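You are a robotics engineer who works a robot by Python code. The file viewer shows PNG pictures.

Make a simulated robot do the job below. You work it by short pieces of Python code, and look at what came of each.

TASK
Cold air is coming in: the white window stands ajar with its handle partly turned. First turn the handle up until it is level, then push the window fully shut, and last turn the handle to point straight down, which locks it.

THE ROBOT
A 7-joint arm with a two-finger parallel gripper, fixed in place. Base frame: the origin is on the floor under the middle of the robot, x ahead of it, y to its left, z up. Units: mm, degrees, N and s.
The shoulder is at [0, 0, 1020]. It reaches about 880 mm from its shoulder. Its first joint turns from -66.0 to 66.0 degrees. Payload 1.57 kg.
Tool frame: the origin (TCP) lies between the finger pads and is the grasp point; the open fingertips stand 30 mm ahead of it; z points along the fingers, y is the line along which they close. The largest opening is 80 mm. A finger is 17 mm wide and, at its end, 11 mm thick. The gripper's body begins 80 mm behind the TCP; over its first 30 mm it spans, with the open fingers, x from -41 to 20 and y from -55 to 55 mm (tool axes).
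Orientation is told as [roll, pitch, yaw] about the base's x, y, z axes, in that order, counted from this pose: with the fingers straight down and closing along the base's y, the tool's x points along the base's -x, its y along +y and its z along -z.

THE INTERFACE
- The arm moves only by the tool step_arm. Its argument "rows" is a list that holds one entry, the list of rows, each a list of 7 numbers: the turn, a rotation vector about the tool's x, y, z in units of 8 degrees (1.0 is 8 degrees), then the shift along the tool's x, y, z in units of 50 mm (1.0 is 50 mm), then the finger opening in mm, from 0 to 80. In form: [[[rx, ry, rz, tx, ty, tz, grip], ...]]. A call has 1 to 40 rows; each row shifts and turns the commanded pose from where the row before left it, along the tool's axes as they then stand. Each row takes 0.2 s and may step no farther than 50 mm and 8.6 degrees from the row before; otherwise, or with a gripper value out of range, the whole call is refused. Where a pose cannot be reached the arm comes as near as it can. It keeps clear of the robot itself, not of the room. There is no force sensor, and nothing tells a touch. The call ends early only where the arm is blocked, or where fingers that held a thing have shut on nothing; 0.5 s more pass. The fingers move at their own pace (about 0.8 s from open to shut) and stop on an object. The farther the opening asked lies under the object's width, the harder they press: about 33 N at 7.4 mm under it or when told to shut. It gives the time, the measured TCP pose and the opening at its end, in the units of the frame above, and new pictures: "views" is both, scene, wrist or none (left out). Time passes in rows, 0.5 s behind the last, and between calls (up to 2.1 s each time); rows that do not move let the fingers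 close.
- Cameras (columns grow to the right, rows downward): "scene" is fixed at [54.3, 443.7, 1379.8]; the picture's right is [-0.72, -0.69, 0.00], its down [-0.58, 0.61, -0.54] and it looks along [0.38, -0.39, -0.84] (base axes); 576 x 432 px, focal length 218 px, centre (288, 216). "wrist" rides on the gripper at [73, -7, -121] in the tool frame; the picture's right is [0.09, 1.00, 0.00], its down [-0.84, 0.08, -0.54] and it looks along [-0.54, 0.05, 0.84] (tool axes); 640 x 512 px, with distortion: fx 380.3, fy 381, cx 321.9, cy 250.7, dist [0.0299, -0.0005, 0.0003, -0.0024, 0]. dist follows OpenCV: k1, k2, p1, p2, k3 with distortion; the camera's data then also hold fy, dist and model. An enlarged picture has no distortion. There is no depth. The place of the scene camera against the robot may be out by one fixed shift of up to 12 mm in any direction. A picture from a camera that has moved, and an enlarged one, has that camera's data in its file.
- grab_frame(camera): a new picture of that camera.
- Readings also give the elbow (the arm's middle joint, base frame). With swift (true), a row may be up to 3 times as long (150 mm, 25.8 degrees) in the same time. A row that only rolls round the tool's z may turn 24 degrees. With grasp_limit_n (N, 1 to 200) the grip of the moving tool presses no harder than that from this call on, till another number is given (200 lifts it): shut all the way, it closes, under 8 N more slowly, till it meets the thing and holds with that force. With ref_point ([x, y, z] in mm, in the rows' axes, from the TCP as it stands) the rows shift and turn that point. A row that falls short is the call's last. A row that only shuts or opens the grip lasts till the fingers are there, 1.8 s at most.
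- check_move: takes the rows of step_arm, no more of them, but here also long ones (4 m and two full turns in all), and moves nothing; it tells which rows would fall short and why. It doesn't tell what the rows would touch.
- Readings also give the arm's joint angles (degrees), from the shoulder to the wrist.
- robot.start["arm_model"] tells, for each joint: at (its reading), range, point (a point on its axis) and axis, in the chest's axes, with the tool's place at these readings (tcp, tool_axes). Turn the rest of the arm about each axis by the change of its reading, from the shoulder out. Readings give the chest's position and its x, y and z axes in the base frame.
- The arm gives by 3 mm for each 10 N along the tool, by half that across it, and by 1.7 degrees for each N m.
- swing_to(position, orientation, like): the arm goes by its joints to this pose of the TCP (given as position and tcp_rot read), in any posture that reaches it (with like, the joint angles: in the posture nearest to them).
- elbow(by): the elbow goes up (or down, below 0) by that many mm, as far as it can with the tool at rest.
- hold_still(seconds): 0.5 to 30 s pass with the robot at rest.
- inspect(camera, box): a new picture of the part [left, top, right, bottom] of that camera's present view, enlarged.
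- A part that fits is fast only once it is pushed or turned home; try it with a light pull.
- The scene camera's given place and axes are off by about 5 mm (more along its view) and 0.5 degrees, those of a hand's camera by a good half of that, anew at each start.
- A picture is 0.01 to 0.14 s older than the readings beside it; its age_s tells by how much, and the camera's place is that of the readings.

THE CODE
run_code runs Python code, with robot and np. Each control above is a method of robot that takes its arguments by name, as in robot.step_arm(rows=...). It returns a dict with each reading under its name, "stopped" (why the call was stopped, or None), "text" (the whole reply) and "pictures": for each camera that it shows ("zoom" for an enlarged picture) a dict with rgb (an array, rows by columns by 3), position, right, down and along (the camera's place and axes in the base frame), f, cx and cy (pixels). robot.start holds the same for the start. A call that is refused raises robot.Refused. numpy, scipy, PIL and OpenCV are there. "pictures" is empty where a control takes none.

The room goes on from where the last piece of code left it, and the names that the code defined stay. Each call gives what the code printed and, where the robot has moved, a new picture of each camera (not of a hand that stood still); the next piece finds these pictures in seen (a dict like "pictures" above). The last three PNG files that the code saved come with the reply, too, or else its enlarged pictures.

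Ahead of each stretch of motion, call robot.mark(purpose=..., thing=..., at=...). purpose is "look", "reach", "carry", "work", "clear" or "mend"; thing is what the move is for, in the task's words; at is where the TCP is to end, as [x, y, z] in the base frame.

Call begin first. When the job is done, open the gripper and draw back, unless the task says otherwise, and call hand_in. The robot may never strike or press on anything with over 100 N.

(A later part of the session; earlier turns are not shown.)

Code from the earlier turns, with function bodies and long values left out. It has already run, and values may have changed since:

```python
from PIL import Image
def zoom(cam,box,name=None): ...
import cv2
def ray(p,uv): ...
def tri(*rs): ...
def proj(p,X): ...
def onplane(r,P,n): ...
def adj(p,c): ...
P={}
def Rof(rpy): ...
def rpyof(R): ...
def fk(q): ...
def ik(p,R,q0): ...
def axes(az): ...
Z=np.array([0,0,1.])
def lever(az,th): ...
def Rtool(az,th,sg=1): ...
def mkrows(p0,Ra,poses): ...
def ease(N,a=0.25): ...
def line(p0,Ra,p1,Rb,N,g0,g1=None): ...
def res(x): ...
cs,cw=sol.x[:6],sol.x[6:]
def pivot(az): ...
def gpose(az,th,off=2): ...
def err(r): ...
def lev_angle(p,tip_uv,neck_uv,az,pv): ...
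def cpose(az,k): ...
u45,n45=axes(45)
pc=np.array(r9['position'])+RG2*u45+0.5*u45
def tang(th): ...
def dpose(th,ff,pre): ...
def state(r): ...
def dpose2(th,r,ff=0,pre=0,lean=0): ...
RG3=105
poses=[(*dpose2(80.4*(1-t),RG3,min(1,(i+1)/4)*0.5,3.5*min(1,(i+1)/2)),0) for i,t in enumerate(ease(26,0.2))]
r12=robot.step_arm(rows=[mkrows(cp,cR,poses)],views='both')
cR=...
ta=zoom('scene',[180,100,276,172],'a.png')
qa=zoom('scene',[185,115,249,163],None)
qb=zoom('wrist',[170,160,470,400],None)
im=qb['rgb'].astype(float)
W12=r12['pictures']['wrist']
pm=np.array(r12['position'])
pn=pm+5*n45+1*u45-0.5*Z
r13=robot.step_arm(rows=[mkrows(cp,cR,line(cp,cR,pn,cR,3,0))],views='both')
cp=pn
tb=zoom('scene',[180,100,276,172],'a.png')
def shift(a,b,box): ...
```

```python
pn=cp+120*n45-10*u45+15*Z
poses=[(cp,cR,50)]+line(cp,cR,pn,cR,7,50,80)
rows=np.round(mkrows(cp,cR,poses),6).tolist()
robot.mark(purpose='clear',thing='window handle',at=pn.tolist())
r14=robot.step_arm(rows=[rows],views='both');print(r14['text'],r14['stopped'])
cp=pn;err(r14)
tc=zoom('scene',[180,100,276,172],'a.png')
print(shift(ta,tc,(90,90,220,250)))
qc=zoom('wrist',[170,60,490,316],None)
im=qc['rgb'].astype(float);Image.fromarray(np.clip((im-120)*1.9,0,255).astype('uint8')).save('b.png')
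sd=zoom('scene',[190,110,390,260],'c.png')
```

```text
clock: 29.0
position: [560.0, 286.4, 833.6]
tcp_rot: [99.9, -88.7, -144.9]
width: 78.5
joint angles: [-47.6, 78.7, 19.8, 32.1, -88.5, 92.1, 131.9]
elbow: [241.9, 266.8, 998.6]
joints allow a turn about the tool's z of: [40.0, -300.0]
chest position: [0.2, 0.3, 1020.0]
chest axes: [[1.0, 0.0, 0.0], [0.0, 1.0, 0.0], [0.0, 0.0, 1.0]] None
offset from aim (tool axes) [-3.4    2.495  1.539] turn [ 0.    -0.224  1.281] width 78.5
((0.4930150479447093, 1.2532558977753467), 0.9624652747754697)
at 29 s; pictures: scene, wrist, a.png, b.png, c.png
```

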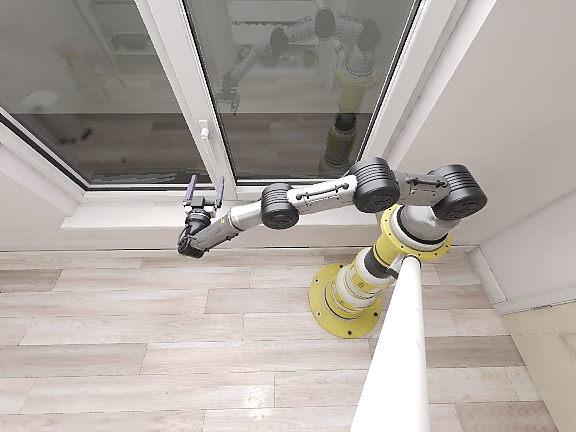

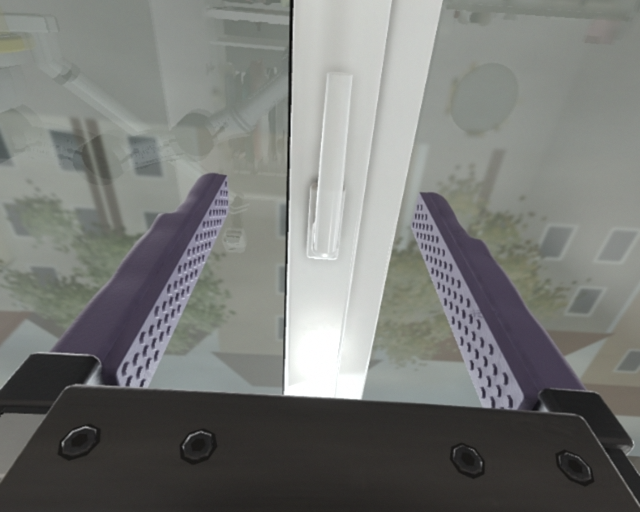

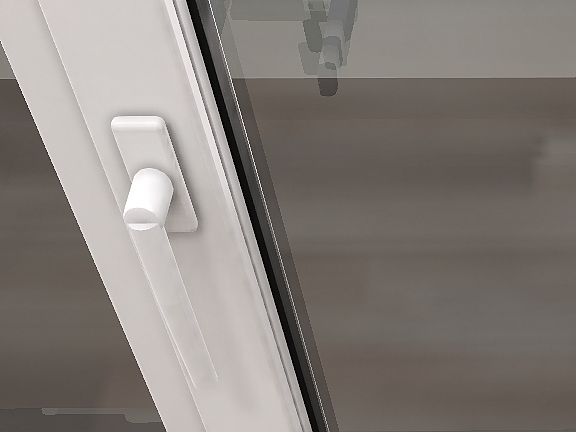

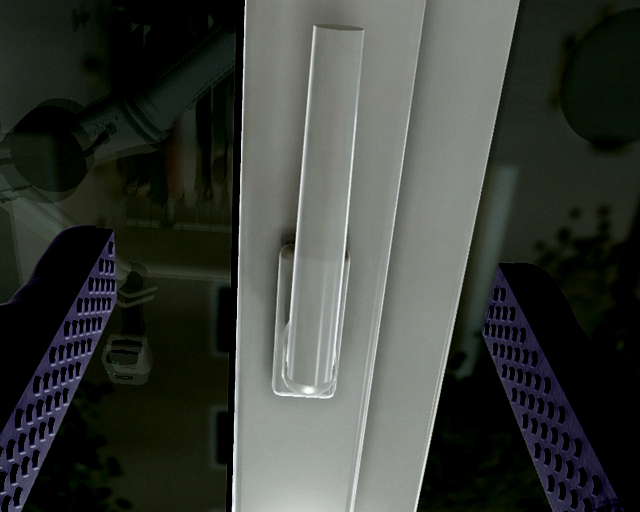

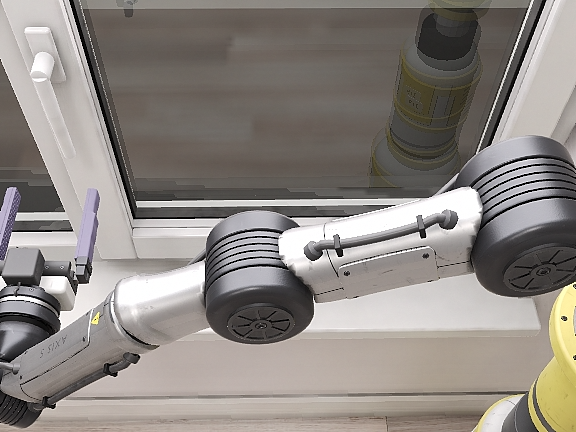

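```python
print(lev_angle(qc,(339,28),(310,378),45,pc-2*n45))
a=onplane(ray(adj(ta,cs),(140,120)),P['rosTL'],Z);b=onplane(ray(adj(ta,cs),(140,121.25)),P['rosTL'],Z);print('play mm',(b-a)@n45)
```

```text
(np.float64(0.6418527385471887), np.float64(122.67742438056686), array([653.923, 204.695, 921.176]))
play mm 1.0965735818754467
at 29 s; pictures: none, as the robot has not moved
```

Request:
hand_in()

```text
Handed in.
```

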